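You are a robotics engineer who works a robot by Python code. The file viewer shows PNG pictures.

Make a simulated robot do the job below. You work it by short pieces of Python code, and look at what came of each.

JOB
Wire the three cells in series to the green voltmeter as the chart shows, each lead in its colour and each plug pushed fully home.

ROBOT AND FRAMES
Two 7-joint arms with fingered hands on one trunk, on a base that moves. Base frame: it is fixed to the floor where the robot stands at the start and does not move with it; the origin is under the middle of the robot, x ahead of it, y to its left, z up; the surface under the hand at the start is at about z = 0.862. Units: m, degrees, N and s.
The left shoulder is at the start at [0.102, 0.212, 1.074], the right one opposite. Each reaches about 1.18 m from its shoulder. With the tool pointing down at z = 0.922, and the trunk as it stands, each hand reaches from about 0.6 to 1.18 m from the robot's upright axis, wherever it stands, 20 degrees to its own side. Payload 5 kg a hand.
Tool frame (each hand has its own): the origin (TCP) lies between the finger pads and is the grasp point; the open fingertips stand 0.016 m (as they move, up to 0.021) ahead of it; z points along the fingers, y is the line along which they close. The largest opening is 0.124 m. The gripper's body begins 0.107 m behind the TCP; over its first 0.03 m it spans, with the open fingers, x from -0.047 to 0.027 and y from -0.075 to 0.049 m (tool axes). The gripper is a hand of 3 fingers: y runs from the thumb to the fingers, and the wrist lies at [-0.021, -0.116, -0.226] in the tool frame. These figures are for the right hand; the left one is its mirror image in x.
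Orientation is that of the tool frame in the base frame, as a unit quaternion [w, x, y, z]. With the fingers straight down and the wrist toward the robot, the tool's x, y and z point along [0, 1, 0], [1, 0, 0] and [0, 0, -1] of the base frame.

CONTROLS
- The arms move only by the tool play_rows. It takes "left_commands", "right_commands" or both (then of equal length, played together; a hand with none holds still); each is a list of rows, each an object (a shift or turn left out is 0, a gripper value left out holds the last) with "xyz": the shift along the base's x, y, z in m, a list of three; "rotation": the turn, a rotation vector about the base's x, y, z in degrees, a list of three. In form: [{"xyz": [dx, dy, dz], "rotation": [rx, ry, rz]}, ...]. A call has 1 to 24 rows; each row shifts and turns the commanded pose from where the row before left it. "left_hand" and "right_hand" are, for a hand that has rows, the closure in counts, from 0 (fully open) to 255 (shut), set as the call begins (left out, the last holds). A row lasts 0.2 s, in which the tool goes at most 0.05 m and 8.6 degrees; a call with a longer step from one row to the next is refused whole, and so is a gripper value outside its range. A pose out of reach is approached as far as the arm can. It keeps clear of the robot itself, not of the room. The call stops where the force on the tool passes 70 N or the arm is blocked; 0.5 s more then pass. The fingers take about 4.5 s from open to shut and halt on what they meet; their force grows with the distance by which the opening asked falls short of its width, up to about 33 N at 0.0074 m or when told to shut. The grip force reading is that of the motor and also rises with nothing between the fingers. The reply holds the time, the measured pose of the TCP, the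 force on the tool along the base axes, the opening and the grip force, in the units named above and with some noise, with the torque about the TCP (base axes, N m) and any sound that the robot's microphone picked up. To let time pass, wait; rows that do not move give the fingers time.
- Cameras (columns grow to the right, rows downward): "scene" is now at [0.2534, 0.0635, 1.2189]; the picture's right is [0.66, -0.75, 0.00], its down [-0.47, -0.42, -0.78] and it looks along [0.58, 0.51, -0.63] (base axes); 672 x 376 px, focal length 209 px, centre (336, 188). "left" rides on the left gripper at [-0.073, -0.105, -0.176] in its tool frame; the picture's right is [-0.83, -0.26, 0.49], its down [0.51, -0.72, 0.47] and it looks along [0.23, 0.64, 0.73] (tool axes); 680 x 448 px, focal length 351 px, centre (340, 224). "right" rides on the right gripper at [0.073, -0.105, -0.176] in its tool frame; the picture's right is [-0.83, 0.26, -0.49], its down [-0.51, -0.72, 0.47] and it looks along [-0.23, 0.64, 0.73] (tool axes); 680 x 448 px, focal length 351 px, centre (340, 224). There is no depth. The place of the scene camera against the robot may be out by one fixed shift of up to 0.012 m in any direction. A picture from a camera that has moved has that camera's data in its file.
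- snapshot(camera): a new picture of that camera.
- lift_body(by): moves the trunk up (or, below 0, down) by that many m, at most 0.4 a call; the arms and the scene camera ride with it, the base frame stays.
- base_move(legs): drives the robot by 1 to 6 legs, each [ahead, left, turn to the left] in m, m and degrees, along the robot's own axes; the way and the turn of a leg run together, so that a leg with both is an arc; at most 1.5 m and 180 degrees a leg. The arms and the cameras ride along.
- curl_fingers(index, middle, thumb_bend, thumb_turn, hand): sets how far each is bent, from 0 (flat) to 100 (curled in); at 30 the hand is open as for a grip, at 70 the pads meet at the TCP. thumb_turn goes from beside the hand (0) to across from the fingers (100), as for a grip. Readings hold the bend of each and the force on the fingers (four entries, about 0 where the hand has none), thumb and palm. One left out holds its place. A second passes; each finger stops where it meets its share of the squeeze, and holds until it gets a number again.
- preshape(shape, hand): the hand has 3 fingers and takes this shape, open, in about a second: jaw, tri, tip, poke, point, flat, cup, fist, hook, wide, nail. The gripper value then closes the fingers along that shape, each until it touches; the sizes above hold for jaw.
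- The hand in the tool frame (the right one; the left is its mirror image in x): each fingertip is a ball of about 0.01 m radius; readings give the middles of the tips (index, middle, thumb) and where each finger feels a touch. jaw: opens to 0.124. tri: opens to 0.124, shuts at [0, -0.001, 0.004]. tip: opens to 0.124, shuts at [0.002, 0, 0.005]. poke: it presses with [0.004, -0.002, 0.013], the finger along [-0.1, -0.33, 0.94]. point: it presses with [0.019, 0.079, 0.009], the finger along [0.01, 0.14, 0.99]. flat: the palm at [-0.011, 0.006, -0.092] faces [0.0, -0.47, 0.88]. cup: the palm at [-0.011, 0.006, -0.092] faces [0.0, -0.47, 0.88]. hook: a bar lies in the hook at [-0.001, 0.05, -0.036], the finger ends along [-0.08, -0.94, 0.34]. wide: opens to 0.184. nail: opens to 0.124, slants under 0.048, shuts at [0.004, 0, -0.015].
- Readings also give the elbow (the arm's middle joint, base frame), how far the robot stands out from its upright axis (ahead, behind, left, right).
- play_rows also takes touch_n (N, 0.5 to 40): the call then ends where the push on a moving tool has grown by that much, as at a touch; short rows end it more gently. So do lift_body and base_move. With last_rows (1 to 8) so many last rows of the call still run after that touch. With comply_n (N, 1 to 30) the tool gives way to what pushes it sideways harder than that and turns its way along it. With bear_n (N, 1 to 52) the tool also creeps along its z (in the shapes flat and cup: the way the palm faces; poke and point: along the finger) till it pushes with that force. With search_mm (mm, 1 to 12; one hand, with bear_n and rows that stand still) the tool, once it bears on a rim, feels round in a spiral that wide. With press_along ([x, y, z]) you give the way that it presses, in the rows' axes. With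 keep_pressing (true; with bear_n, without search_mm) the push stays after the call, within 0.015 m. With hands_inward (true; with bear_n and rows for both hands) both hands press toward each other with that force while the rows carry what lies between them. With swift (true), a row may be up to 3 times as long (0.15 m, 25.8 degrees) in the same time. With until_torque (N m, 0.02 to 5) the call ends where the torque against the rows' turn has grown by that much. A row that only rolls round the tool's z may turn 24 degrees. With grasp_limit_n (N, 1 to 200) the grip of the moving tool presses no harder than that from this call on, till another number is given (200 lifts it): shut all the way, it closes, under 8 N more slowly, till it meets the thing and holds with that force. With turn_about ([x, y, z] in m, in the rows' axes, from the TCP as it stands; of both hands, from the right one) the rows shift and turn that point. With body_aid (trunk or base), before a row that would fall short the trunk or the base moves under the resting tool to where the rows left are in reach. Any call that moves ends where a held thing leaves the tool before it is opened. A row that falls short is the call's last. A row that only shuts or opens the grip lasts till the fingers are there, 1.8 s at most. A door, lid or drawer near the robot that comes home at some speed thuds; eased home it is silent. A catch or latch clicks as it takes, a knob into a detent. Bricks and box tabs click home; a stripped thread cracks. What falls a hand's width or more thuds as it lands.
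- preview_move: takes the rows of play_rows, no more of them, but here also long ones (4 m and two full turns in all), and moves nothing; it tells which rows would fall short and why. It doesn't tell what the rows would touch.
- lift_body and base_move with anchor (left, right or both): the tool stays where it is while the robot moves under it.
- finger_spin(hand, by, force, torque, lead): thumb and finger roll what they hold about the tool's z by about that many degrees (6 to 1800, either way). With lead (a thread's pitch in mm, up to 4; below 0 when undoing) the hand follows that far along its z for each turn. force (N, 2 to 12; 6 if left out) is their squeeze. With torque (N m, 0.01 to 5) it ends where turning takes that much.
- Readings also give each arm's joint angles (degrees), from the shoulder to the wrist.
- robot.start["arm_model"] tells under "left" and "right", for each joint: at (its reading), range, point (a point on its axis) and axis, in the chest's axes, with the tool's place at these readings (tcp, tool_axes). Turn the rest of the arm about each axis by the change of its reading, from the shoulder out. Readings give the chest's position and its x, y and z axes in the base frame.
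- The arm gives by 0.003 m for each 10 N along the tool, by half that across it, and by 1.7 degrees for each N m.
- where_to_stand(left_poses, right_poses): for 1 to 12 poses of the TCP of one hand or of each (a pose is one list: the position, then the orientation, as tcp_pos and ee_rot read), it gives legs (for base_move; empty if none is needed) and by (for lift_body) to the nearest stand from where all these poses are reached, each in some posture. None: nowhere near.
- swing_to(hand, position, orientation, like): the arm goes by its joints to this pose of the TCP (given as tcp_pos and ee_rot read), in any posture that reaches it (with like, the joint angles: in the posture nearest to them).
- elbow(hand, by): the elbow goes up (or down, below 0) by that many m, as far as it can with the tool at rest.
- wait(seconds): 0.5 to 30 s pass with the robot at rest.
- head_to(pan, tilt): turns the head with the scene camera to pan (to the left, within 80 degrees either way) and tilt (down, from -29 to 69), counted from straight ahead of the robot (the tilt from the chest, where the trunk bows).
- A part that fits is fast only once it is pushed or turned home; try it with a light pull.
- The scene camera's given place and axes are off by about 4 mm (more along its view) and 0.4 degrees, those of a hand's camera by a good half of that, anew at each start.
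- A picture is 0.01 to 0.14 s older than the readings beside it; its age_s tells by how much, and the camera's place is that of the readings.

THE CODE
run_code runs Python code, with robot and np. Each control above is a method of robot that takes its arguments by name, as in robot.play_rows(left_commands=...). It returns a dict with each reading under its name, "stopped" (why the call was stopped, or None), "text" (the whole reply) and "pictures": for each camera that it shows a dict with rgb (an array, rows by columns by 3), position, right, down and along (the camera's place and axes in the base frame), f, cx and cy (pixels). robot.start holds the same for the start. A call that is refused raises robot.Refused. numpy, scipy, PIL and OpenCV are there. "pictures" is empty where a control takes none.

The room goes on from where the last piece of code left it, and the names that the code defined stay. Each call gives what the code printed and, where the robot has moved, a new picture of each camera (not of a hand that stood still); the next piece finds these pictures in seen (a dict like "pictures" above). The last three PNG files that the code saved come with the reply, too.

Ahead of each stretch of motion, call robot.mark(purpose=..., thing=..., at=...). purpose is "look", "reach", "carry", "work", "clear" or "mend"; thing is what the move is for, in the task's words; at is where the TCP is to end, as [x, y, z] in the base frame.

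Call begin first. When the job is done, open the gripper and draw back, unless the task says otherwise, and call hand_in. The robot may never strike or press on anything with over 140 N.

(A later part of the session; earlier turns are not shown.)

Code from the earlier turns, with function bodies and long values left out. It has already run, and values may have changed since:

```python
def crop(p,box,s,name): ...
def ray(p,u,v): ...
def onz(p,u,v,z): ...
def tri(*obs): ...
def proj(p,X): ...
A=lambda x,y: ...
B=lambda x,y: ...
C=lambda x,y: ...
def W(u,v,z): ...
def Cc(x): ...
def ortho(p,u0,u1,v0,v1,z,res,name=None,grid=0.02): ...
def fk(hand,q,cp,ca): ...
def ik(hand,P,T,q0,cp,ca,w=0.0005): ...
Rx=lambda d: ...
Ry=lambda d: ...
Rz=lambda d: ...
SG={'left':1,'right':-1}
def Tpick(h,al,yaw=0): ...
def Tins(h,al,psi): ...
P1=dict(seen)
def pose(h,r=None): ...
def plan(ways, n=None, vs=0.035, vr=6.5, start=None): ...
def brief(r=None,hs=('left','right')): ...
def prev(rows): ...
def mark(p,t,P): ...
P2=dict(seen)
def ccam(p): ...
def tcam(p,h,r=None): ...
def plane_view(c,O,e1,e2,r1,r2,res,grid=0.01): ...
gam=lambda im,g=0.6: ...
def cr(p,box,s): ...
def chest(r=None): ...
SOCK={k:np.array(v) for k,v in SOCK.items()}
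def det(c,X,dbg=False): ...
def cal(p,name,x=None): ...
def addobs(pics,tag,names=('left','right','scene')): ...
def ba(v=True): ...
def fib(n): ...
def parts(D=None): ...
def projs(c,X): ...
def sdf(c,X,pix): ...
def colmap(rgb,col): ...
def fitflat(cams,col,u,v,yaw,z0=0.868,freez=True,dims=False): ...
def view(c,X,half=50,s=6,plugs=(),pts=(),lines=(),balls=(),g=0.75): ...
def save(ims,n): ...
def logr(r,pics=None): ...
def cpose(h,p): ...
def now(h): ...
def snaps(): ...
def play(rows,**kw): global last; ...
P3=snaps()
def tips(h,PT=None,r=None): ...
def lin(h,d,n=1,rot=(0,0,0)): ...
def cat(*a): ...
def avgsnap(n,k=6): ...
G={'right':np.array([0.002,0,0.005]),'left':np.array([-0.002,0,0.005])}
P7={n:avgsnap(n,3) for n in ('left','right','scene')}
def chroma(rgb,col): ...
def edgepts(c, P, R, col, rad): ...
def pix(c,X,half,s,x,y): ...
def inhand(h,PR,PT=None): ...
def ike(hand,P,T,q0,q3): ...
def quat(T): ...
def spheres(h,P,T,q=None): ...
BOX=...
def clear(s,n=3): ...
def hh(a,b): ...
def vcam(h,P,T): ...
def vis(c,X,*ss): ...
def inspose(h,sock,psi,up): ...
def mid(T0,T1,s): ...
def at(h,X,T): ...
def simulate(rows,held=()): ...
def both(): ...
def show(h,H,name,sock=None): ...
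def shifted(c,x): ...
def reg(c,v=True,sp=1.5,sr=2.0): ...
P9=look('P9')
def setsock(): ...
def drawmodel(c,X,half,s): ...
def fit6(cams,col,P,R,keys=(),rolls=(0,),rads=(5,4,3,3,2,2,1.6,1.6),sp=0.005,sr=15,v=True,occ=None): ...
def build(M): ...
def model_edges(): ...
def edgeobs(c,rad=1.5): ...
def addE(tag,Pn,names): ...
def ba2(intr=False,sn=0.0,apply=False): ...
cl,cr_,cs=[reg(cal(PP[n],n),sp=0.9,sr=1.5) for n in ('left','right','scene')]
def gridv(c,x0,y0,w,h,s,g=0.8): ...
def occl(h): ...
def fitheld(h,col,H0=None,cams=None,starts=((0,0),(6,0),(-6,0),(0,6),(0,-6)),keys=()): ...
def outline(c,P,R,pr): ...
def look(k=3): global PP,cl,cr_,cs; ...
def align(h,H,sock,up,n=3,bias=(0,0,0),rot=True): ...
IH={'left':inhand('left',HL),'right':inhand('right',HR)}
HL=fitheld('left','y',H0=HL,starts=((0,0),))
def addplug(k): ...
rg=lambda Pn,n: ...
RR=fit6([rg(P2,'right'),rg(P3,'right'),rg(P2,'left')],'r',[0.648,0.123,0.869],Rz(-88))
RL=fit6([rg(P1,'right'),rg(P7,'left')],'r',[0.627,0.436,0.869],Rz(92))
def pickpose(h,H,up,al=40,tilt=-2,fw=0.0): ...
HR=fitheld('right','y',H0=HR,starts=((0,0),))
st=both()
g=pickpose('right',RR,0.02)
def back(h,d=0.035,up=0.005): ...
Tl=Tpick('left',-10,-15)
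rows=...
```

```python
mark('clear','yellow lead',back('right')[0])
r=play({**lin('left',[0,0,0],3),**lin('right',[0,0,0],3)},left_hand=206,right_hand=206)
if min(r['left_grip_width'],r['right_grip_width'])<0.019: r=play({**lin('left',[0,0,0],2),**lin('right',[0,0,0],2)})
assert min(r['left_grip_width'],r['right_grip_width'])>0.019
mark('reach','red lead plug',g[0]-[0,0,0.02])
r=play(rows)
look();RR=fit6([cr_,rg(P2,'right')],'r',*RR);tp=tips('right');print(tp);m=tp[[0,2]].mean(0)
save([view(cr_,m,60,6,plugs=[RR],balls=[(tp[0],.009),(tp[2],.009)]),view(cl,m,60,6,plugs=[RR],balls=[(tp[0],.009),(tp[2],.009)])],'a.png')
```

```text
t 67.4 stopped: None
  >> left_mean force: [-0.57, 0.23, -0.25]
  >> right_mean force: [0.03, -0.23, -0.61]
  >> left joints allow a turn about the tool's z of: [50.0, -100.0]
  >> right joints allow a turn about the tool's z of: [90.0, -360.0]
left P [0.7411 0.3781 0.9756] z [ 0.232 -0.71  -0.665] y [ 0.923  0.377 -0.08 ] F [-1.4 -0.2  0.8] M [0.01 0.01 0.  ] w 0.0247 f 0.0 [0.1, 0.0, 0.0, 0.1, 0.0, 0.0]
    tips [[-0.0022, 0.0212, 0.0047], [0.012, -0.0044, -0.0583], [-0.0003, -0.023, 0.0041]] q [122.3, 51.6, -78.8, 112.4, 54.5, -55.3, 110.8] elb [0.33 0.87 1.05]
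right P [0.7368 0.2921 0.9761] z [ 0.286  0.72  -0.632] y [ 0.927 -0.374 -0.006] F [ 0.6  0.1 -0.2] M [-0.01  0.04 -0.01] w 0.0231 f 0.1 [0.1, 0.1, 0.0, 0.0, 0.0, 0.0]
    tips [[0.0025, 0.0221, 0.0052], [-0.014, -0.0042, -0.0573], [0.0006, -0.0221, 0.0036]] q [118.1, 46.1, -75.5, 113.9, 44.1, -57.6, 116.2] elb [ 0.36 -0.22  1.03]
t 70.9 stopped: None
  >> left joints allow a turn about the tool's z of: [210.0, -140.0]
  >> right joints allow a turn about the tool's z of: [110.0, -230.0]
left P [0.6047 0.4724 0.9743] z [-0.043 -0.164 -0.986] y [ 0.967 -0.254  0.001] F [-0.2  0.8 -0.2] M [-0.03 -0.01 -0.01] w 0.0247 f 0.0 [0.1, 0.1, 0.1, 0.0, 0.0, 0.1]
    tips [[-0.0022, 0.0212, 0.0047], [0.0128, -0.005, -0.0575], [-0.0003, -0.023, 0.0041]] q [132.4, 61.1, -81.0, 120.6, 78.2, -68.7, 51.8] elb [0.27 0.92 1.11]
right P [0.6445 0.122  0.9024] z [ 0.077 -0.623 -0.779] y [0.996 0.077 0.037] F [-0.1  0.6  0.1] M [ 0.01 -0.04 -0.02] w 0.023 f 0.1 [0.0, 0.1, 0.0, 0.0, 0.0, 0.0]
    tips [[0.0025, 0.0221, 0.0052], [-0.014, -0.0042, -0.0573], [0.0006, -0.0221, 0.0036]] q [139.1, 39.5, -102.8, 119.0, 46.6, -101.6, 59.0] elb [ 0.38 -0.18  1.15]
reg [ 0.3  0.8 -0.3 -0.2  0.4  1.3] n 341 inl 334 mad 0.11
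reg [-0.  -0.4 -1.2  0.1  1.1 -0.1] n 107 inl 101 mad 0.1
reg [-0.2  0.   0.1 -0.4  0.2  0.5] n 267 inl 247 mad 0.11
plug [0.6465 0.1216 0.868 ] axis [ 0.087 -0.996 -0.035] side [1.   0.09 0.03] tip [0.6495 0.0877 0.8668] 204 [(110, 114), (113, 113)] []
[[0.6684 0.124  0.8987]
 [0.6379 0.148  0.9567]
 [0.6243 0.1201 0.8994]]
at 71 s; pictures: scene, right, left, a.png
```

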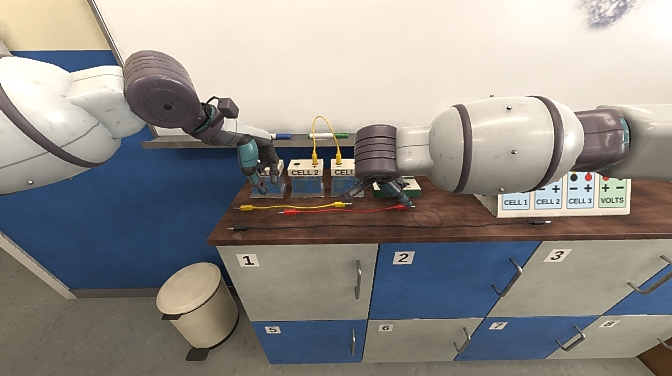

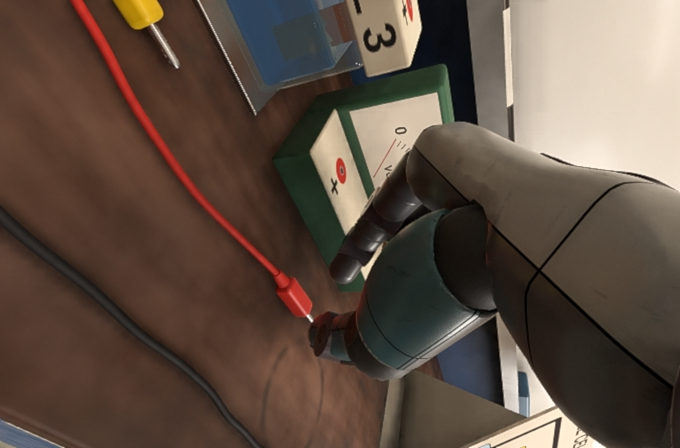

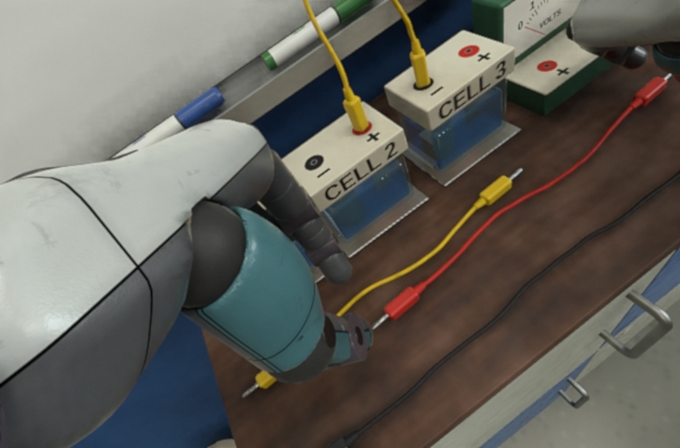

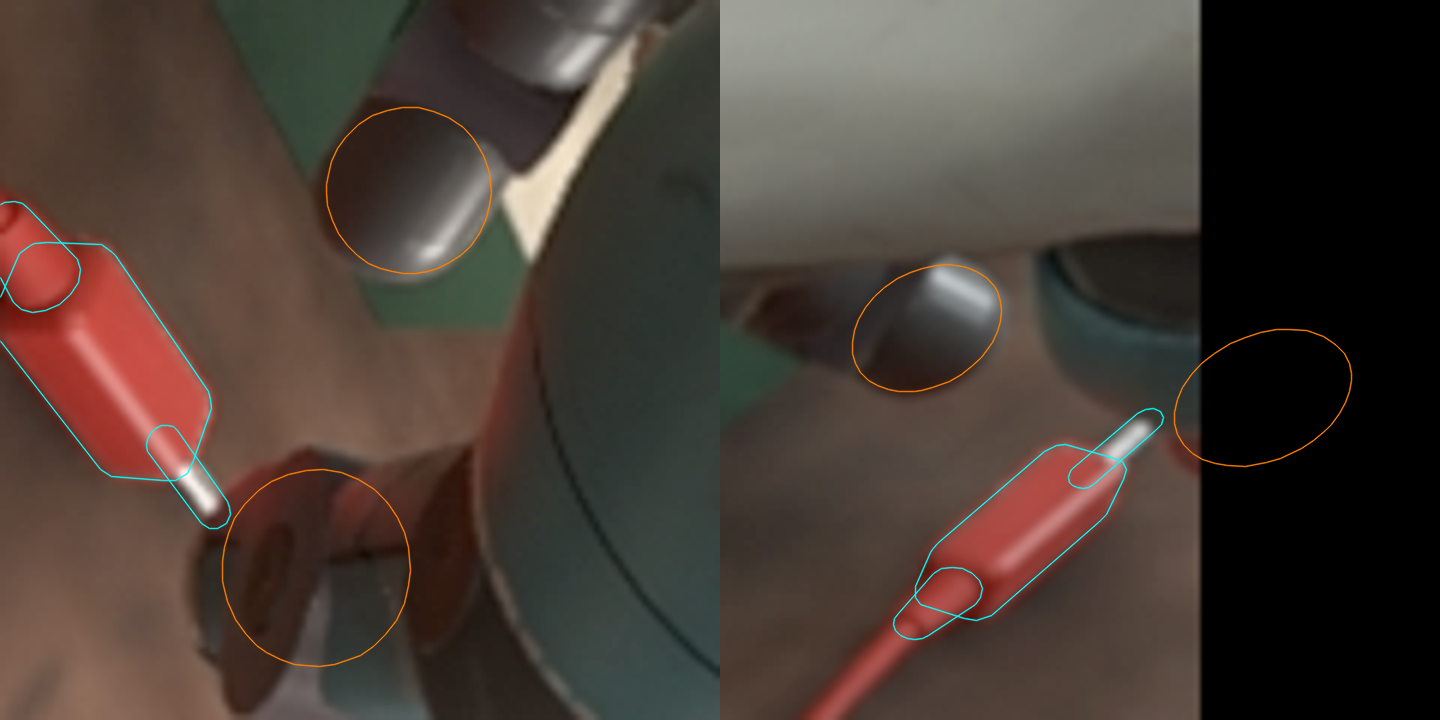

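```python
def grasp(h,H,fw=0.0,lim=8,cnt=None):
    tp=tips(h);m=tp[[0,2]].mean(0);X=H[0]+H[1][:,0]*fw;d=np.array([X[0]-m[0],X[1]-m[1],0.881-m[2]]);print('d',d)
    kw={h+'_hand':cnt} if cnt else {}
    r=play(cat(lin(h,d,3),lin(h,[0,0,-0.010],7)),touch_n=2.5,**kw);tp=tips(h);print(tp[[0,2]])
    assert tp[[0,2],2].mean()<0.8785,'stopped high'
    r=play(lin(h,[0,0,0],7),grasp_limit_n=lim,bear_n=3,press_along=[0,0,-1],**{h+'_hand':255});print(tips(h)[[0,2]])
    return r
r=grasp('right',RR)
look();HR=fitheld('right','r',H0=RR,starts=((0,0),));IH['right']=inhand('right',HR);print(IH['right'])
m=tips('right')[[0,2]].mean(0);save([view(cr_,m,50,7,plugs=[HR]),view(cl,m,50,7,plugs=[HR])],'a.png')
```

```text
d [ 0.0002 -0.0005 -0.018 ]
t 73.4 stopped: stopped in row 9 (right hand): the force on the tool changed by as much as was asked; the commanded pose now lies on the row's line, as far along as the tool got
  >> right_touch: [-, -, [0.0036, -0.0274, 0.0174]]
  >> right joints allow a turn about the tool's z of: [100.0, -230.0]
  >> stopped in row 9 (right hand): the force on the tool changed by as much as was asked; the commanded pose now lies on the row's line, as far along as the tool got
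right P [0.6468 0.1228 0.8789] z [ 0.077 -0.623 -0.779] y [0.996 0.077 0.037] F [-0.7 -0.6  0.3] M [0.   0.01 0.03] w 0.024 f 0.1 [0.1, 0.0, 0.1, 0.0, 0.5, 0.0]
    tips [[0.0025, 0.0221, 0.0052], [-0.014, -0.0042, -0.0573], [-0.0001, -0.0228, 0.0039]] q [137.0, 39.4, -103.4, 118.8, 44.6, -101.0, 59.9] elb [ 0.39 -0.18  1.14]
[[0.6701 0.1239 0.8743]
 [0.6253 0.1192 0.8752]]
t 76.1 stopped: None
  >> left_mean force: [0.29, -0.38, 0.07]
  >> right_mean force: [0.85, -0.12, 2.95]
  >> right_touch: [[0.0044, 0.0087, 0.0082], -, [0.0005, -0.0059, 0.0038]]
  >> right joints allow a turn about the tool's z of: [100.0, -230.0]
right P [0.6471 0.1222 0.8787] z [ 0.079 -0.622 -0.779] y [0.996 0.078 0.039] F [ 0.6 -0.3  2.8] M [-0.02 -0.06 -0.03] w 0.0087 f 8.0 [9.1, 0.0, 0.1, 0.0, 6.5, 0.0]
    tips [[0.0027, 0.0128, 0.0047], [-0.0119, -0.0034, -0.0707], [0.0009, -0.0137, 0.0028]] q [137.0, 39.5, -103.4, 118.8, 44.4, -101.0, 59.9] elb [ 0.39 -0.18  1.14]
[[0.6596 0.1228 0.8751]
 [0.6331 0.1206 0.8767]]
reg [ 0.1  0.8 -0.3 -0.1  0.1  1.6] n 342 inl 333 mad 0.1
reg [ 0.9 -0.2 -1.1  0.4  0.7  0.2] n 74 inl 72 mad 0.1
reg [-0.  -0.1 -0.  -0.9  0.   0.7] n 248 inl 239 mad 0.19
right plug [0.6474 0.1211 0.8685] axis [ 0.077 -0.997  0.005] side [ 1.    0.08 -0.01] tip [0.6501 0.0872 0.8686] 80 [(29, 93), (60, 118)] []
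(array([0.006 , 0.0003, 0.01  ]), array([[-0.783 ,  0.0343, -0.6211],
       [ 0.001 ,  0.9985,  0.0539],
       [ 0.622 ,  0.0416, -0.7819]]))
at 76 s; pictures: scene, right, a.png
```

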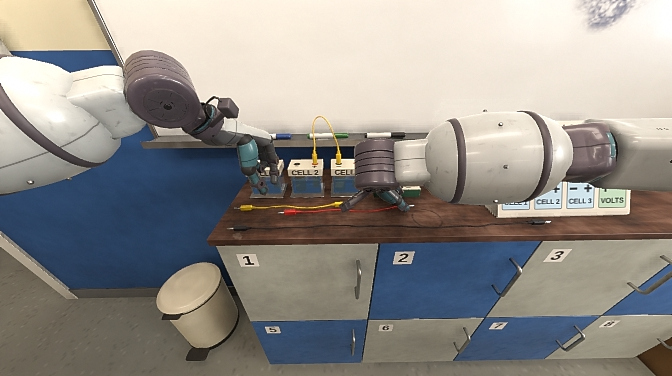

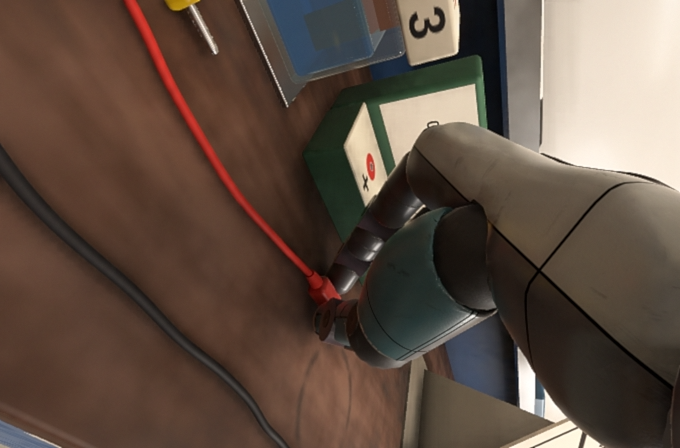

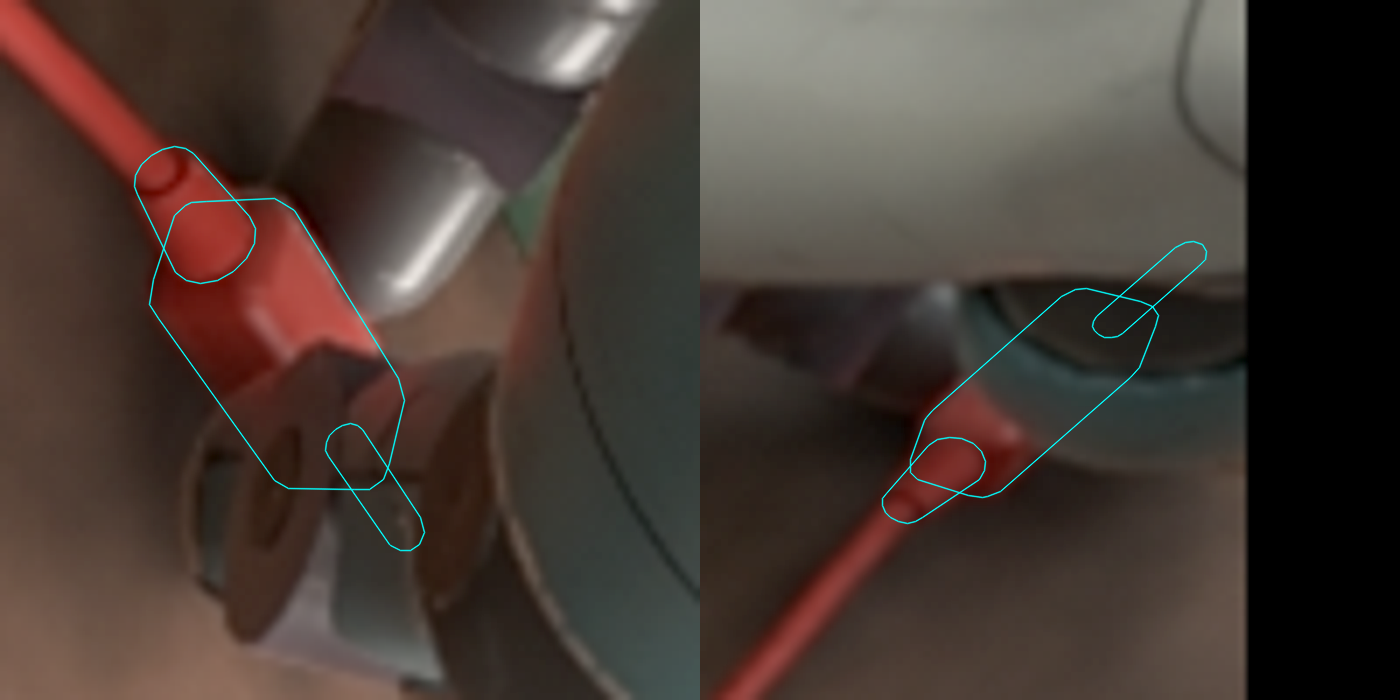

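```python
st=both();T=Tpick('right',-30);e=at('right',[0.618,0.150,0.912],T)
rows=plan({'right':[(st['right'][0]+[-0.002,0.002,0.016],mid(st['right'][1],T,0.05)),e]},start=st)
w=simulate(rows,('right',));x=prev(rows)
mark('carry','red lead plug',e[0])
r=play(rows,grasp_limit_n=20)
look();HR=fitheld('right','r');IH['right']=inhand('right',HR);print(IH['right'])
RL=fit6([cl,cr_,cs],'r',*RL,rads=(10,8,7,6,5,4,4,3,3,2,2,2,1.6,1.6))
save([view(cl,RL[0],50,6,plugs=[RL]),view(cr_,RL[0],50,6,plugs=[RL]),view(cs,RL[0],25,12,plugs=[RL])],'a.png');show('right',HR,'b.png')
```

```text
{('right', 'top'): (0.016, 30, 9), ('right', 'm'): (0.022, 1, 0), 'hh': (0.159, (22, 21), 0)}
12 rows: every row is in reach
right fingertips at the last pose, as now bent (base frame): [[0.541, 0.358, 0.91], [0.544, 0.304, 0.968], [0.517, 0.345, 0.91]]
t 79.0 stopped: None
  >> right_touch: [[0.0023, 0.0058, 0.0048], -, [0.0013, -0.0062, 0.0048]]
  >> right joints allow a turn about the tool's z of: [120.0, -220.0]
right P [0.6177 0.1452 0.914 ] z [-0.002  0.5   -0.866] y [1.    0.005 0.001] F [-0.3 -0.9  0.3] M [-0.02  0.06  0.02] w 0.0082 f 8.9 [11.0, 0.0, 0.0, 0.1, 11.1, 0.0]
    tips [[0.0027, 0.0128, 0.0047], [-0.0119, -0.0034, -0.0707], [0.0009, -0.0137, 0.0028]] q [123.1, 66.5, -82.6, 122.2, 71.3, -51.7, 71.3] elb [ 0.22 -0.33  1.07]
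reg [ 0.1  0.7 -0.3 -0.3  0.2  1.4] n 402 inl 395 mad 0.1
reg [ 0.1 -1.1  0.7 -0.   0.9 -1.4] n 367 inl 354 mad 0.1
reg [-0.6  0.   0.2 -0.   0.1  0.2] n 338 inl 307 mad 0.1
right plug [0.6181 0.1547 0.9085] axis [ 0.024 -0.386 -0.922] side [ 1.   -0.01  0.03] tip [0.6189 0.1416 0.8771] 96 [(53, 87), (58, 119)] []
right plug [0.6181 0.1547 0.9085] axis [ 0.024 -0.385 -0.922] side [ 1.   -0.01  0.03] tip [0.6189 0.1416 0.8771] 96 [(53, 87), (58, 119)] []
right plug [0.6181 0.1547 0.9085] axis [ 0.024 -0.388 -0.922] side [ 1.   -0.01  0.03] tip [0.6189 0.1415 0.8771] 96 [(53, 87), (58, 119)] []
(array([ 0.0051, -0.    ,  0.0079]), array([[-0.7951,  0.0008, -0.6065],
       [ 0.0194,  0.9995, -0.0242],
       [ 0.6062, -0.031 , -0.7947]]))
plug [0.6248 0.427  0.8676] axis [ 0.109  0.994 -0.01 ] side [-0.99  0.11 -0.03] tip [0.6285 0.4608 0.8673] 197 [(109, 109), (91, 98), (30, 32)] []
at 79 s; pictures: scene, right, a.png, b.png
```

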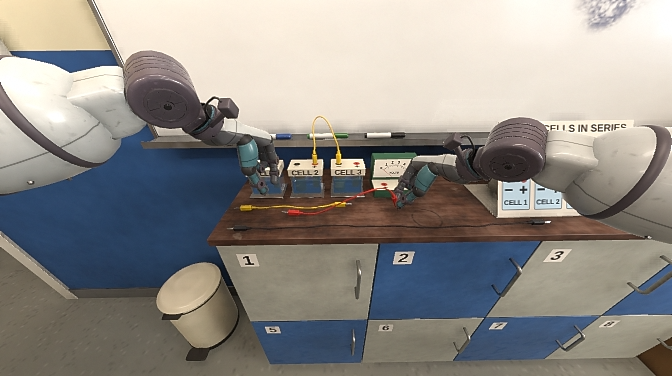

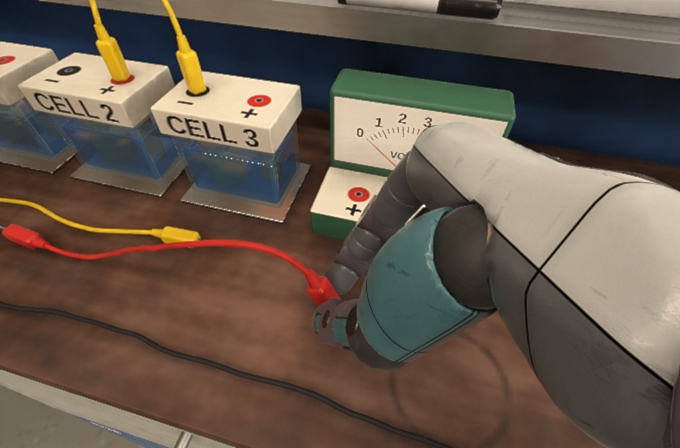

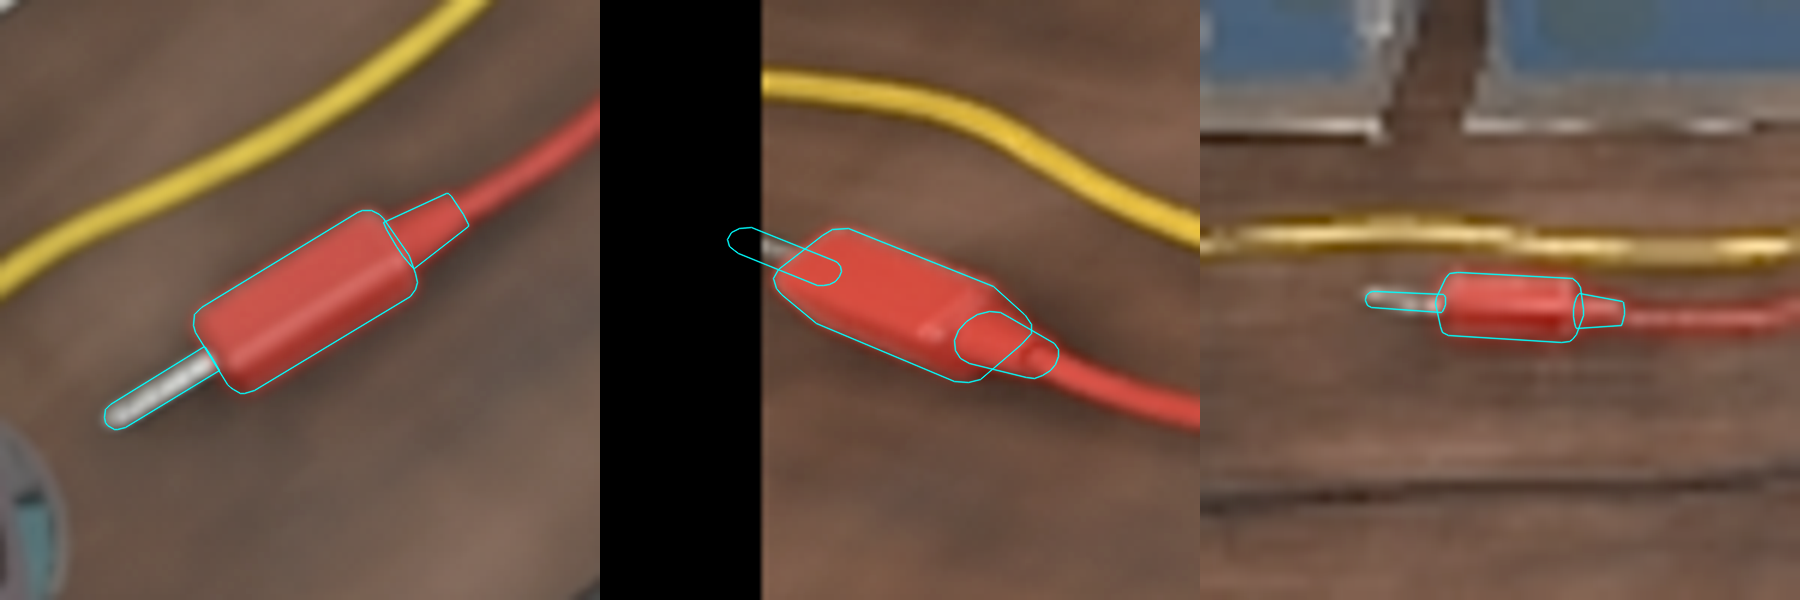

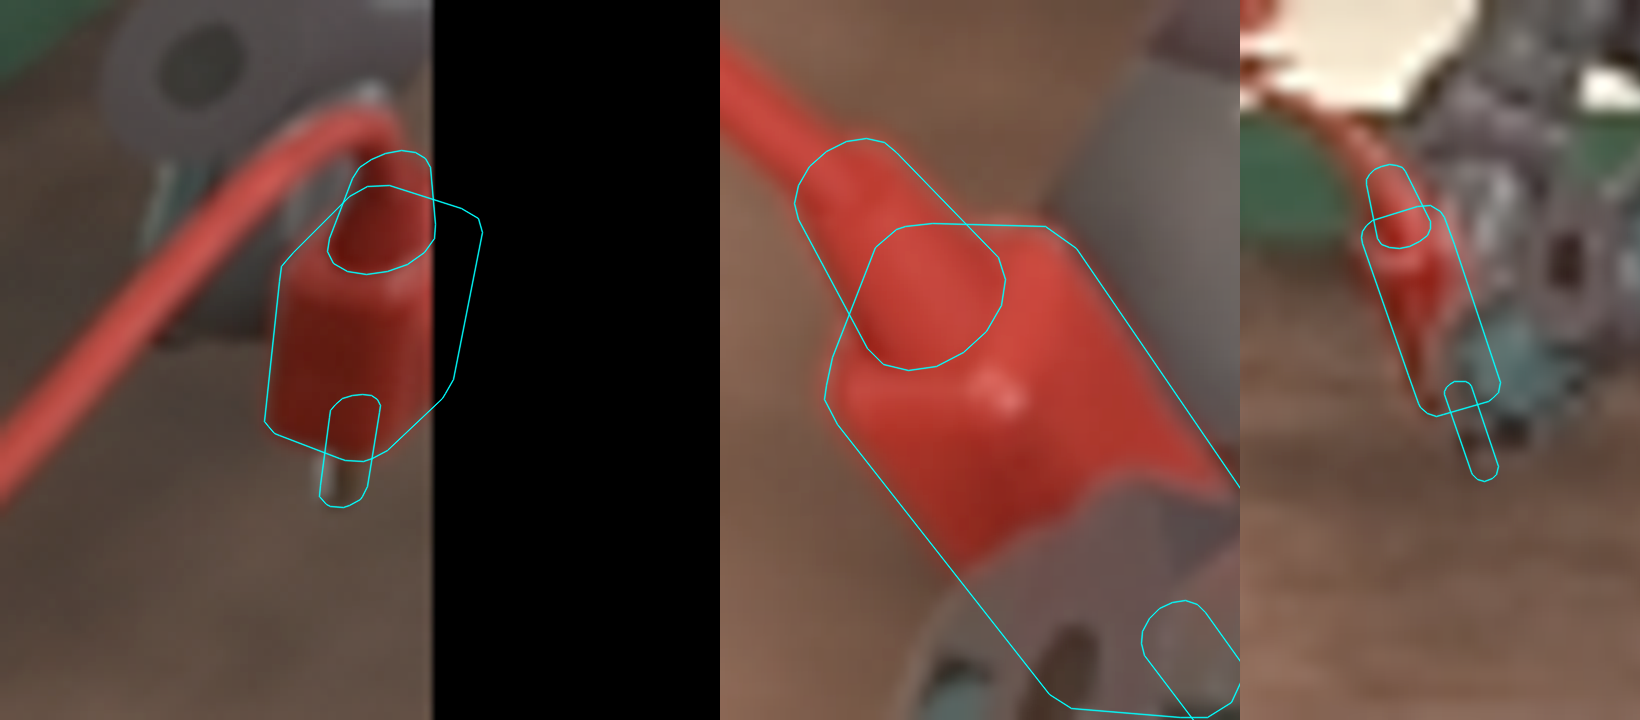

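```python
g=pickpose('left',RL,0.018);st=both()
rows=plan({'left':[g]},start=st,vr=7.5);w=simulate(rows);x=prev(rows)
assert x['text'].startswith('every row')
mark('reach','red lead plug',g[0]-[0,0,0.018])
r=play(rows,left_hand=213)
look();RL=fit6([cl,cr_],'r',*RL);tp=tips('left');print(tp);m=tp[[0,2]].mean(0)
a=plane_view(cl,[0,0,0.865],[0,-1,0],[-1,0,0],(-0.48,-0.36),(-0.69,-0.57),0.0002)
save([view(cl,m,60,5,plugs=[RL],balls=[(tp[0],.009),(tp[2],.009)]),a[:600]],'a.png')
```

```text
left yaw -6.2 pitch 0.6
{'hh': (0.109, (21, 22), 7), ('left', 'top'): (0.021, 0, 7)}
8 rows: every row is in reach
left fingertips at the last pose, as now bent (base frame): [[0.461, 0.621, 0.894], [0.44, 0.587, 0.949], [0.418, 0.612, 0.894]]
t 81.6 stopped: None
  >> right_touch: [[0.0032, 0.0054, 0.0047], -, [0.0008, -0.0057, 0.0033]]
  >> left joints allow a turn about the tool's z of: [230.0, -100.0]
left P [0.6249 0.4266 0.8973] z [ 0.095  0.629 -0.771] y [ 0.994 -0.107  0.035] F [-0.3  0.2 -0.1] M [-0.01  0.05  0.02] w 0.0221 f 0.0 [0.0, 0.0, 0.1, 0.0, 0.0, 0.0]
    tips [[-0.0022, 0.0201, 0.0056], [0.0126, -0.0046, -0.0567], [-0.0001, -0.0205, 0.0035]] q [139.9, 32.1, -103.5, 119.3, 49.7, -105.4, 64.5] elb [0.42 0.75 1.16]
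reg [-0.6  0.8 -0.3 -1.2  1.7  0.7] n 50 inl 35 mad 0.27
reg [ 0.1 -1.1  0.7 -0.2  0.9 -1.3] n 367 inl 359 mad 0.1
reg [-0.6  0.1  0.5  1.  -0.  -0.3] n 129 inl 103 mad 0.16
plug [0.6259 0.4289 0.866 ] axis [ 0.087  0.996 -0.004] side [-1.    0.09 -0.03] tip [0.6289 0.4627 0.8659] 195 [(119, 119), (98, 98)] []
[[0.6449 0.4245 0.8928]
 [0.6153 0.3995 0.9495]
 [0.6045 0.4292 0.8943]]
at 82 s; pictures: scene, left, a.png
```

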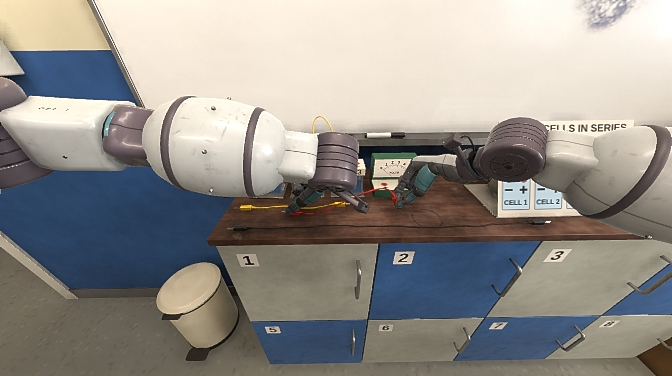

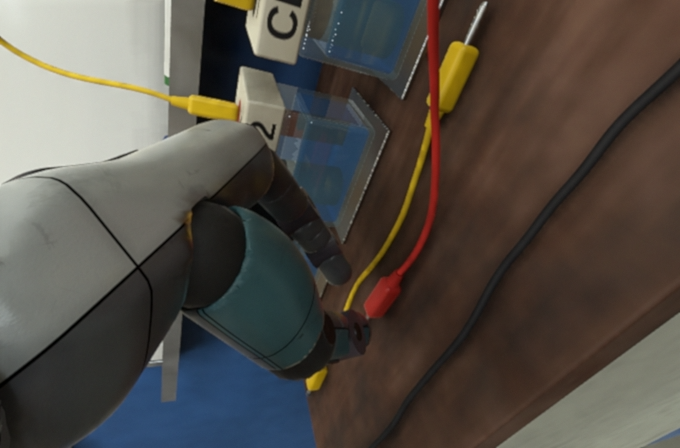

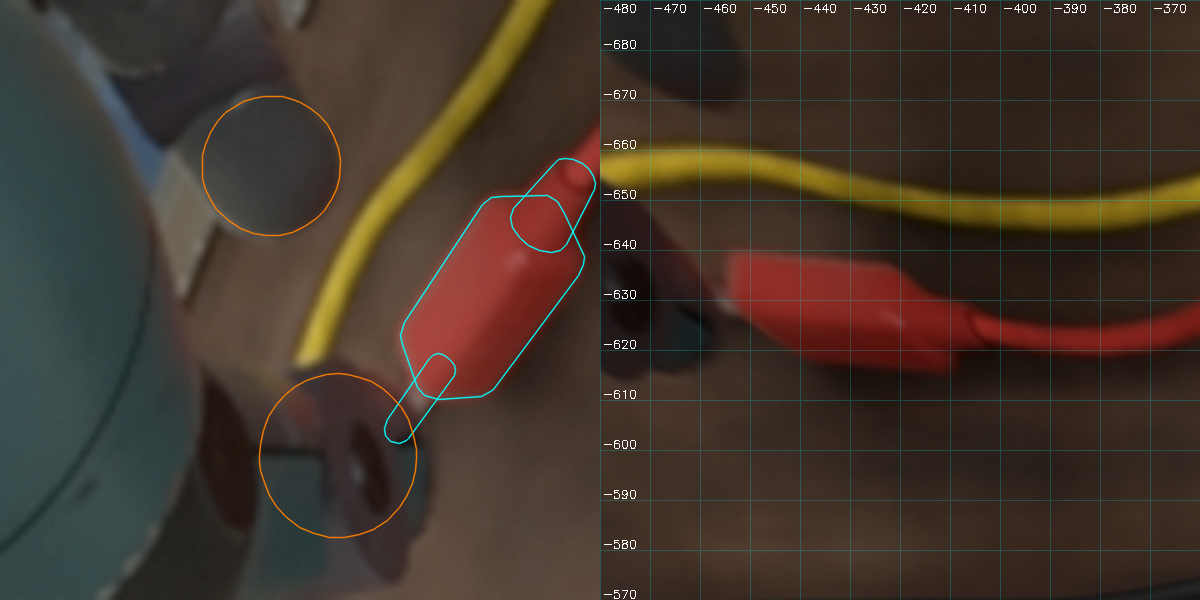

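```python
r=grasp('left',(np.array([0.6235,0.4275,0.868]),RL[1]))
look();HL=fitheld('left','r',H0=RL,starts=((0,0),));IH['left']=inhand('left',HL);print(IH['left'])
m=tips('left')[[0,2]].mean(0);save([view(cl,m,50,7,plugs=[HL]),view(cr_,m,50,7,plugs=[HL])],'a.png')
cp,ca=chest()
QI=np.array([120,48,-76,114,48,-58,114.])
for psi in (5,15,25,35,45):
    a=inspose('left','c3+',psi,-0.018);q,e=ike('left',*a,QI,-70);s=spheres('left',*a,q);print('L',psi,clear(s),q.round(),round(e,3))
for psi in (30,45,60,70):
    a=inspose('right','v+',psi,-0.018);q,e=ike('right',*a,QI,-70);s=spheres('right',*a,q);print('R',psi,clear(s,4),q.round(),round(e,3))
```

```text
d [-0.0012  0.0006 -0.0126]
t 85.0 stopped: stopped in row 10 (left hand): the force on the tool changed by as much as was asked; the commanded pose now lies on the row's line, as far along as the tool got
  >> left_touch: [-, -, [-0.0032, -0.025, 0.0159]]
  >> right_touch: [[0.0026, 0.0052, 0.005], -, [0.0009, -0.0063, 0.0037]]
  >> left joints allow a turn about the tool's z of: [230.0, -100.0]
  >> stopped in row 10 (left hand): the force on the tool changed by as much as was asked; the commanded pose now lies on the row's line, as far along as the tool got
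left P [0.6234 0.4258 0.8773] z [ 0.096  0.628 -0.772] y [ 0.994 -0.107  0.036] F [0.1 0.2 0.3] M [-0.   -0.01  0.03] w 0.022 f 0.0 [0.0, 0.0, 0.0, 0.1, 0.5, 0.0]
    tips [[-0.0022, 0.0201, 0.0056], [0.0126, -0.0046, -0.0567], [0.0015, -0.021, 0.0032]] q [138.1, 32.0, -104.2, 119.3, 47.9, -105.0, 65.4] elb [0.42 0.74 1.15]
[[0.6433 0.4267 0.8736]
 [0.6025 0.4324 0.8764]]
t 87.4 stopped: None
  >> left_mean force: [0.65, 0.57, 3.5]
  >> left_touch: [[-0.005, 0.01, 0.0084], -, [-0.0013, -0.0047, 0.0042]]
  >> right_mean force: [0.02, 0.07, -0.16]
  >> right_touch: [[0.0035, 0.006, 0.005], -, [0.0016, -0.0058, 0.0044]]
  >> left joints allow a turn about the tool's z of: [230.0, -100.0]
left P [0.6233 0.4261 0.8788] z [ 0.098  0.627 -0.773] y [ 0.993 -0.107  0.039] F [ 0.2 -0.3  3.2] M [-0.   -0.04 -0.06] w 0.0076 f 8.1 [8.7, 0.0, 0.1, 0.1, 6.4, 0.1]
    tips [[-0.0031, 0.0139, 0.0055], [0.0129, -0.0032, -0.071], [-0.0002, -0.0148, 0.0032]] q [138.1, 32.0, -104.2, 119.4, 47.7, -105.1, 65.4] elb [0.42 0.74 1.15]
[[0.6369 0.4253 0.8741]
 [0.6083 0.4291 0.8766]]
reg [ 0.1 -0.3 -0.7 -0.1  1.9 -0.2] n 44 inl 22 mad 0.51
reg [ 0.  -1.1  0.7 -0.1  0.7 -1.2] n 366 inl 356 mad 0.1
reg [-0.6  0.2  0.3 -0.4  0.1  0.4] n 168 inl 123 mad 0.17
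left plug [0.6264 0.4281 0.8667] axis [0.102 0.995 0.009] side [-0.99  0.1  -0.01] tip [0.6299 0.4619 0.867 ] 116 [(66, 117), (64, 98)] []
(array([-0.0062,  0.0029,  0.0119]), array([[ 0.7785,  0.0126,  0.6276],
       [-0.0042, -0.9997,  0.0254],
       [ 0.6277, -0.0224, -0.7782]]))
L 5 [(0.007, 'c3', 11), (0.014, 'pc3-', 1), (0.018, 'wc3-', 3)] [ 133.   15.  -93.  101.   42. -115.  172.] 0.207
L 15 [(0.007, 'c3', 11), (0.008, 'pc3-', 2), (0.01, 'wc3-', 3)] [ 128.   17.  -88.  105.   34. -115.  167.] 0.004
L 25 [(0.001, 'wc3-', 3), (0.003, 'pc3-', 2), (0.007, 'c3', 11)] [ 112.   19.  -70.  110.   17. -113.  145.] 0.0
L 35 [(-0.008, 'wc3-', 3), (0.0, 'pc3-', 2), (0.007, 'c3', 11)] [ 112.   24.  -70.  113.   20. -103.  141.] 0.0
L 45 [(-0.014, 'wc3-', 3), (-0.0, 'pc3-', 2), (0.007, 'c3', 11)] [112.  29. -70. 115.  25. -92. 135.] 0.0
R 30 [(0.005, 'm', 11), (0.013, 'mp', 0), (0.034, 'top', 11), (0.041, 'c3', 12)] [105.  49. -70. 123.  20. -90. 144.] 0.0
R 45 [(0.005, 'm', 11), (0.008, 'mp', 1), (0.034, 'top', 11), (0.049, 'c3', 12)] [105.  55. -70. 122.  26. -70. 134.] 0.0
R 60 [(-0.004, 'mp', 3), (0.005, 'm', 11), (0.034, 'top', 11), (0.054, 'c3', 11)] [106.  60. -70. 118.  38. -52. 119.] 0.0
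R 70 [(-0.012, 'mp', 3), (0.005, 'm', 11), (0.034, 'top', 11), (0.051, 'tray', 5)] [106.  61. -70. 114.  51. -42. 103.] 0.0
at 88 s; pictures: scene, left, a.png
```

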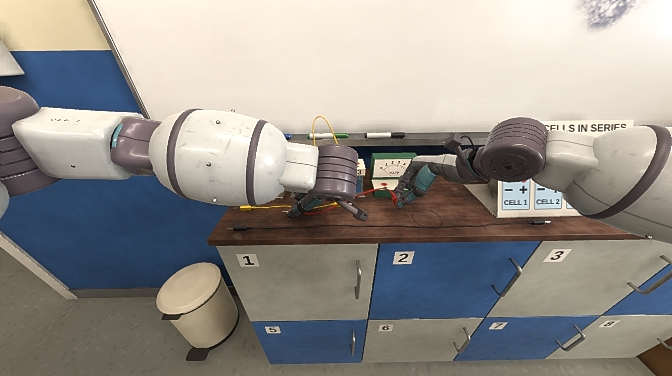

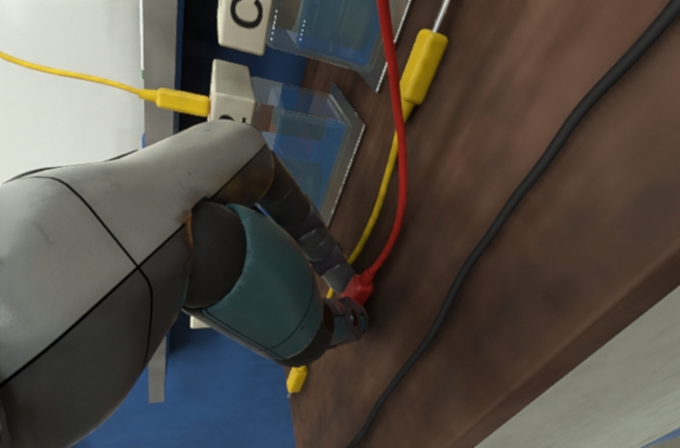

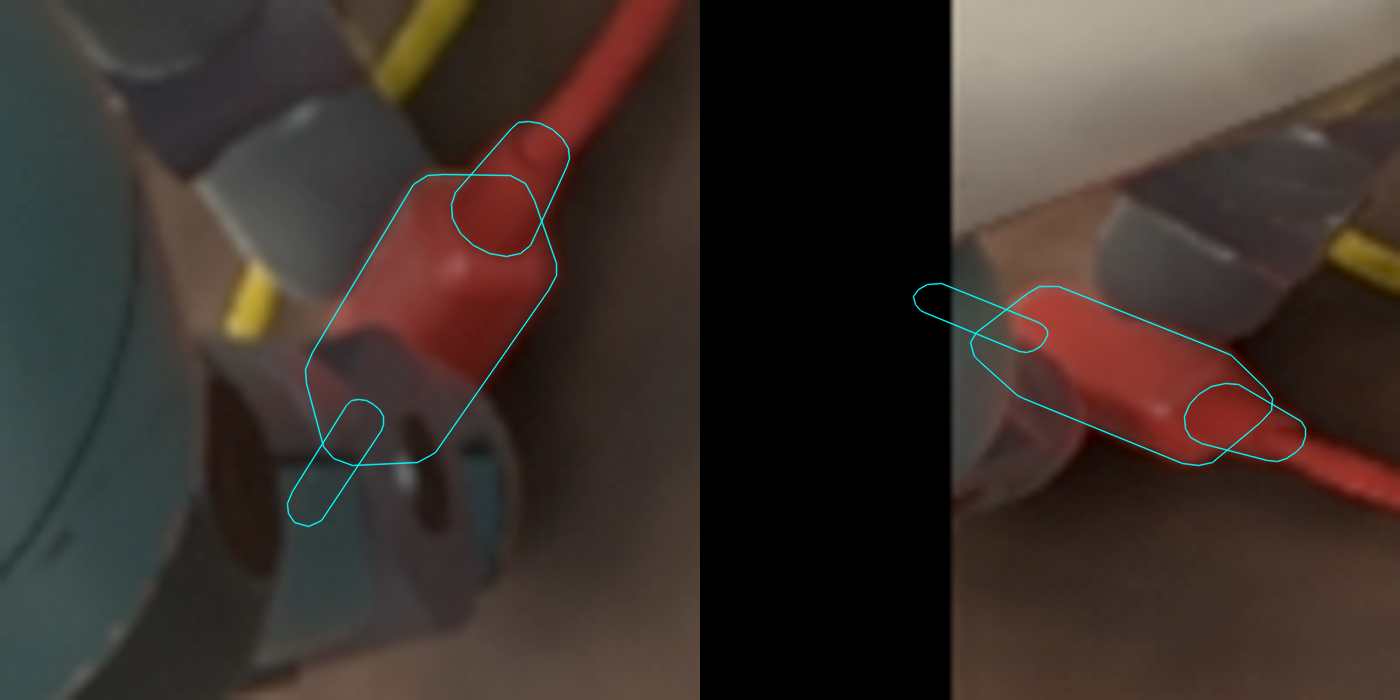

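```python
for h,sk in(('left','c3+'),('right','c2-')):
  for psi in (12,20):
    for q3 in (-20,-35,-50,-65):
        a=inspose(h,sk,psi,-0.018);q,e=ike(h,*a,np.array([90,10,q3,110,0,-100,120.]),q3);s=spheres(h,*a,q);print(h,psi,clear(s,4),q.round(),round(e,3),fk(h,q,cp,ca)[2][3].round(2))
IH['left']=(np.array([-0.0055,0.0005,0.0095]),IH['left'][1])
a=inspose('left','c3+',18,0.003);ql,e=ike('left',*a,QI,-55);sa=spheres('left',*a,ql);res=[]
for psi in (45,60,75,90):
  for u in (0.66,0.70,0.73):
    for v in (0.06,0.09,0.12,0.16):
      for z in (0.90,0.93,0.97):
        b=inspose('right',[u,v,z],psi,0);sb=spheres('right',*b)
        d=hh(sa,sb)[0];c=clear(sb,1)[0];pv,vv=vis(vcam('right',*b),SOCK['c3+']+[0,0,0.004],sa,sb)
        if d>0.02 and c[0]>0.008 and 30<pv[0]<650 and pv[1]<430: res.append((vv,psi,u,v,z,d,c,pv))
res.sort(reverse=True)
for x in res[:25]: print(x)
```

```text
left 12 [(0.007, 'c3', 11), (0.01, 'pc3-', 2), (0.013, 'wc3-', 3), (0.04, 'mp', 11)] [  74.  -23.  -25.  104.  -55. -102.   94.] 0.0 [0.29 0.32 0.75]
left 12 [(0.007, 'c3', 11), (0.01, 'pc3-', 2), (0.013, 'wc3-', 3), (0.04, 'mp', 11)] [  82.  -11.  -35.  104.  -41. -114.  104.] 0.0 [0.35 0.41 0.76]
left 12 [(0.007, 'c3', 11), (0.01, 'pc3-', 2), (0.013, 'wc3-', 3), (0.04, 'mp', 11)] [  83.   -9.  -37.  104.  -39. -115.  106.] 0.002 [0.36 0.42 0.77]
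left 12 [(0.007, 'c3', 11), (0.01, 'pc3-', 2), (0.013, 'wc3-', 3), (0.04, 'mp', 11)] [  83.   -9.  -37.  104.  -39. -115.  106.] 0.004 [0.36 0.42 0.77]
left 20 [(0.005, 'pc3-', 2), (0.006, 'wc3-', 3), (0.007, 'c3', 11), (0.043, 'mp', 11)] [ 73. -23. -23. 108. -49. -98.  87.] 0.0 [0.28 0.32 0.74]
left 20 [(0.005, 'pc3-', 2), (0.006, 'wc3-', 3), (0.007, 'c3', 11), (0.043, 'mp', 11)] [  82.   -7.  -35.  108.  -33. -111.  102.] 0.0 [0.36 0.44 0.76]
left 20 [(0.005, 'pc3-', 2), (0.006, 'wc3-', 3), (0.007, 'c3', 11), (0.043, 'mp', 11)] [  87.   -1.  -41.  108.  -24. -115.  111.] 0.002 [0.39 0.49 0.78]
left 20 [(0.005, 'pc3-', 2), (0.006, 'wc3-', 3), (0.007, 'c3', 11), (0.043, 'mp', 11)] [  87.   -1.  -41.  108.  -23. -115.  111.] 0.006 [0.39 0.49 0.79]
right 12 [(0.005, 'pc2+', 2), (0.006, 'c2', 11), (0.009, 'wc2+', 3), (0.025, 'c1', 12)] [  77.  -23.  -31.   98.  -52. -105.  103.] 0.001 [0.31 0.3  0.76]
right 12 [(0.005, 'pc2+', 2), (0.006, 'c2', 11), (0.009, 'wc2+', 3), (0.025, 'c1', 12)] [  80.  -18.  -35.   98.  -46. -109.  107.] 0.0 [0.33 0.27 0.77]
right 12 [(0.005, 'pc2+', 2), (0.006, 'c2', 11), (0.009, 'wc2+', 3), (0.025, 'c1', 12)] [  85.  -12.  -41.   98.  -37. -115.  113.] 0.001 [0.37 0.22 0.79]
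right 12 [(0.005, 'pc2+', 2), (0.006, 'c2', 11), (0.009, 'wc2+', 3), (0.025, 'c1', 12)] [  85.  -12.  -41.   98.  -37. -115.  114.] 0.004 [0.37 0.22 0.79]
right 20 [(0.001, 'pc2+', 2), (0.002, 'wc2+', 3), (0.006, 'c2', 11), (0.028, 'c1', 12)] [  75.  -23.  -28.  103.  -48. -100.   96.] 0.001 [0.29 0.3  0.75]
right 20 [(0.001, 'pc2+', 2), (0.002, 'wc2+', 3), (0.006, 'c2', 11), (0.028, 'c1', 12)] [  80.  -15.  -35.  103.  -39. -107.  103.] 0.0 [0.34 0.24 0.76]
right 20 [(0.001, 'pc2+', 2), (0.002, 'wc2+', 3), (0.006, 'c2', 11), (0.028, 'c1', 12)] [  90.   -3.  -47.  103.  -21. -115.  119.] 0.001 [0.4  0.15 0.81]
right 20 [(0.001, 'pc2+', 2), (0.002, 'wc2+', 3), (0.006, 'c2', 11), (0.028, 'c1', 12)] [  90.   -3.  -47.  103.  -21. -115.  119.] 0.005 [0.4  0.15 0.81]
(0.014, 90, 0.66, 0.06, 0.9, 0.161, (0.024, 'chart2', 19), [171.0, 200.0])
(0.013, 90, 0.66, 0.09, 0.9, 0.135, (0.04, 'm', 0), [193.0, 197.0])
(0.013, 75, 0.7, 0.06, 0.9, 0.136, (0.031, 'mp', 1), [104.0, 278.0])
(0.013, 75, 0.66, 0.06, 0.9, 0.131, (0.041, 'm', 0), [126.0, 242.0])
(0.012, 90, 0.66, 0.12, 0.9, 0.106, (0.04, 'm', 0), [217.0, 193.0])
(0.012, 90, 0.66, 0.06, 0.93, 0.148, (0.031, 'chart3', 18), [191.0, 221.0])
(0.012, 75, 0.7, 0.09, 0.9, 0.107, (0.017, 'mp', 3), [133.0, 270.0])
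(0.012, 75, 0.66, 0.09, 0.9, 0.101, (0.041, 'm', 0), [153.0, 233.0])
(0.012, 60, 0.7, 0.06, 0.9, 0.096, (0.034, 'm', 11), [63.0, 337.0])
(0.012, 60, 0.66, 0.06, 0.9, 0.094, (0.043, 'm', 0), [82.0, 294.0])
(0.011, 90, 0.7, 0.09, 0.93, 0.122, (0.019, 'mp', 3), [191.0, 251.0])
(0.011, 90, 0.66, 0.09, 0.93, 0.121, (0.05, 'mp', 3), [213.0, 219.0])
(0.011, 75, 0.7, 0.12, 0.9, 0.078, (0.014, 'mp', 3), [163.0, 261.0])
(0.011, 75, 0.7, 0.06, 0.93, 0.137, (0.032, 'mp', 1), [132.0, 298.0])
(0.011, 75, 0.66, 0.12, 0.9, 0.071, (0.041, 'm', 0), [181.0, 225.0])
(0.011, 75, 0.66, 0.06, 0.93, 0.132, (0.044, 'chart3', 17), [151.0, 262.0])
(0.011, 60, 0.73, 0.06, 0.9, 0.104, (0.009, 'mp', 0), [45.0, 377.0])
(0.011, 60, 0.66, 0.09, 0.9, 0.064, (0.042, 'm', 0), [114.0, 278.0])
(0.011, 45, 0.66, 0.06, 0.9, 0.054, (0.045, 'm', 0), [37.0, 360.0])
(0.01, 90, 0.66, 0.16, 0.9, 0.066, (0.04, 'm', 0), [253.0, 188.0])
(0.01, 90, 0.66, 0.12, 0.93, 0.094, (0.05, 'mp', 3), [236.0, 217.0])
(0.01, 75, 0.66, 0.09, 0.93, 0.102, (0.061, 'mp', 3), [176.0, 255.0])
(0.01, 60, 0.7, 0.09, 0.9, 0.067, (0.03, 'mp', 3), [99.0, 320.0])
(0.01, 60, 0.66, 0.12, 0.9, 0.034, (0.042, 'm', 0), [147.0, 262.0])
(0.01, 60, 0.66, 0.06, 0.93, 0.094, (0.058, 'chart3', 6), [111.0, 313.0])
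at 88 s; pictures: none, as the robot has not moved
```

```python
c1,c2,c3=rg(P9,'right'),rg(P9,'left'),rg(P9,'scene');PT=cpose('left',P9['left']);s=spheres('left',*PT)
bl=[(x[:3],x[3]) for x in s[[0,1,3,5,8,9,11,12,14]]];m=s[[1,3,12],:3].mean(0)
save([view(c1,m,110,3,balls=bl),view(c2,m,110,3,balls=bl),view(c3,m,33,10,balls=bl)],'a.png')
st=both()
for psi in (16,20,24):
    a=inspose('left','c3+',psi,0.010);b=inspose('right',[0.685,0.11,0.925],72,0)
    rows=plan({'left':[(st['left'][0]+[-0.002,-0.003,0.025],mid(st['left'][1],a[1],0.05)),at('left',[0.65,0.30,1.0],mid(st['left'][1],a[1],0.7)),(a[0]+[-0.04,0.005,0.008],mid(st['left'][1],a[1],0.95)),a],
           'right':[(st['right'][0]+[0,0,0.01],mid(st['right'][1],b[1],0.05)),at('right',[0.65,0.12,0.955],mid(st['right'][1],b[1],0.7)),(b[0]+[-0.01,0,0],mid(st['right'][1],b[1],0.95)),b]},start=st,vs=0.025,vr=7)
    w=simulate(rows,('left','right'));x=prev(rows)
print(x.keys())
```

```text
{('left', 'top'): (0.016, 0, 0), ('right', 'top'): (0.02, 30, 0), 'hh': (0.064, (22, 22), 9), ('left', 'c3'): (0.011, 30, 18), ('left', 'wc3-'): (0.006, 3, 18), ('left', 'pc3-'): (0.02, 1, 18)}
19 rows: every row is in reach
left fingertips at the last pose, as now bent (base frame): [[0.609, 0.504, 1.001], [0.542, 0.482, 1.036], [0.608, 0.476, 1.0]]
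right fingertips at the last pose, as now bent (base frame): [[0.619, 0.335, 0.959], [0.606, 0.265, 0.994], [0.592, 0.33, 0.959]]
{('left', 'top'): (0.017, 0, 0), ('right', 'top'): (0.02, 30, 0), 'hh': (0.07, (22, 22), 8), ('left', 'c3'): (0.011, 30, 17), ('left', 'wc3-'): (0.002, 3, 17), ('left', 'pc3-'): (0.02, 1, 17)}
18 rows: every row is in reach
left fingertips at the last pose, as now bent (base frame): [[0.61, 0.504, 1.001], [0.541, 0.486, 1.036], [0.607, 0.476, 1.0]]
right fingertips at the last pose, as now bent (base frame): [[0.619, 0.335, 0.96], [0.606, 0.265, 0.994], [0.592, 0.33, 0.959]]
{('left', 'top'): (0.016, 0, 0), ('right', 'top'): (0.02, 30, 0), 'hh': (0.075, (22, 22), 8), ('left', 'c3'): (0.011, 30, 17), ('left', 'wc3-'): (-0.001, 3, 17), ('left', 'pc3-'): (0.019, 1, 17)}
18 rows: every row is in reach
left fingertips at the last pose, as now bent (base frame): [[0.611, 0.504, 1.001], [0.541, 0.492, 1.036], [0.606, 0.476, 1.0]]
right fingertips at the last pose, as now bent (base frame): [[0.619, 0.335, 0.959], [0.606, 0.264, 0.994], [0.592, 0.33, 0.959]]
dict_keys(['stopped', 'text', 'every row is in reach', 'left fingertips at the last pose, as now bent (base frame)', 'right fingertips at the last pose, as now bent (base frame)', 'pictures'])
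at 88 s; pictures: scene, a.png
```

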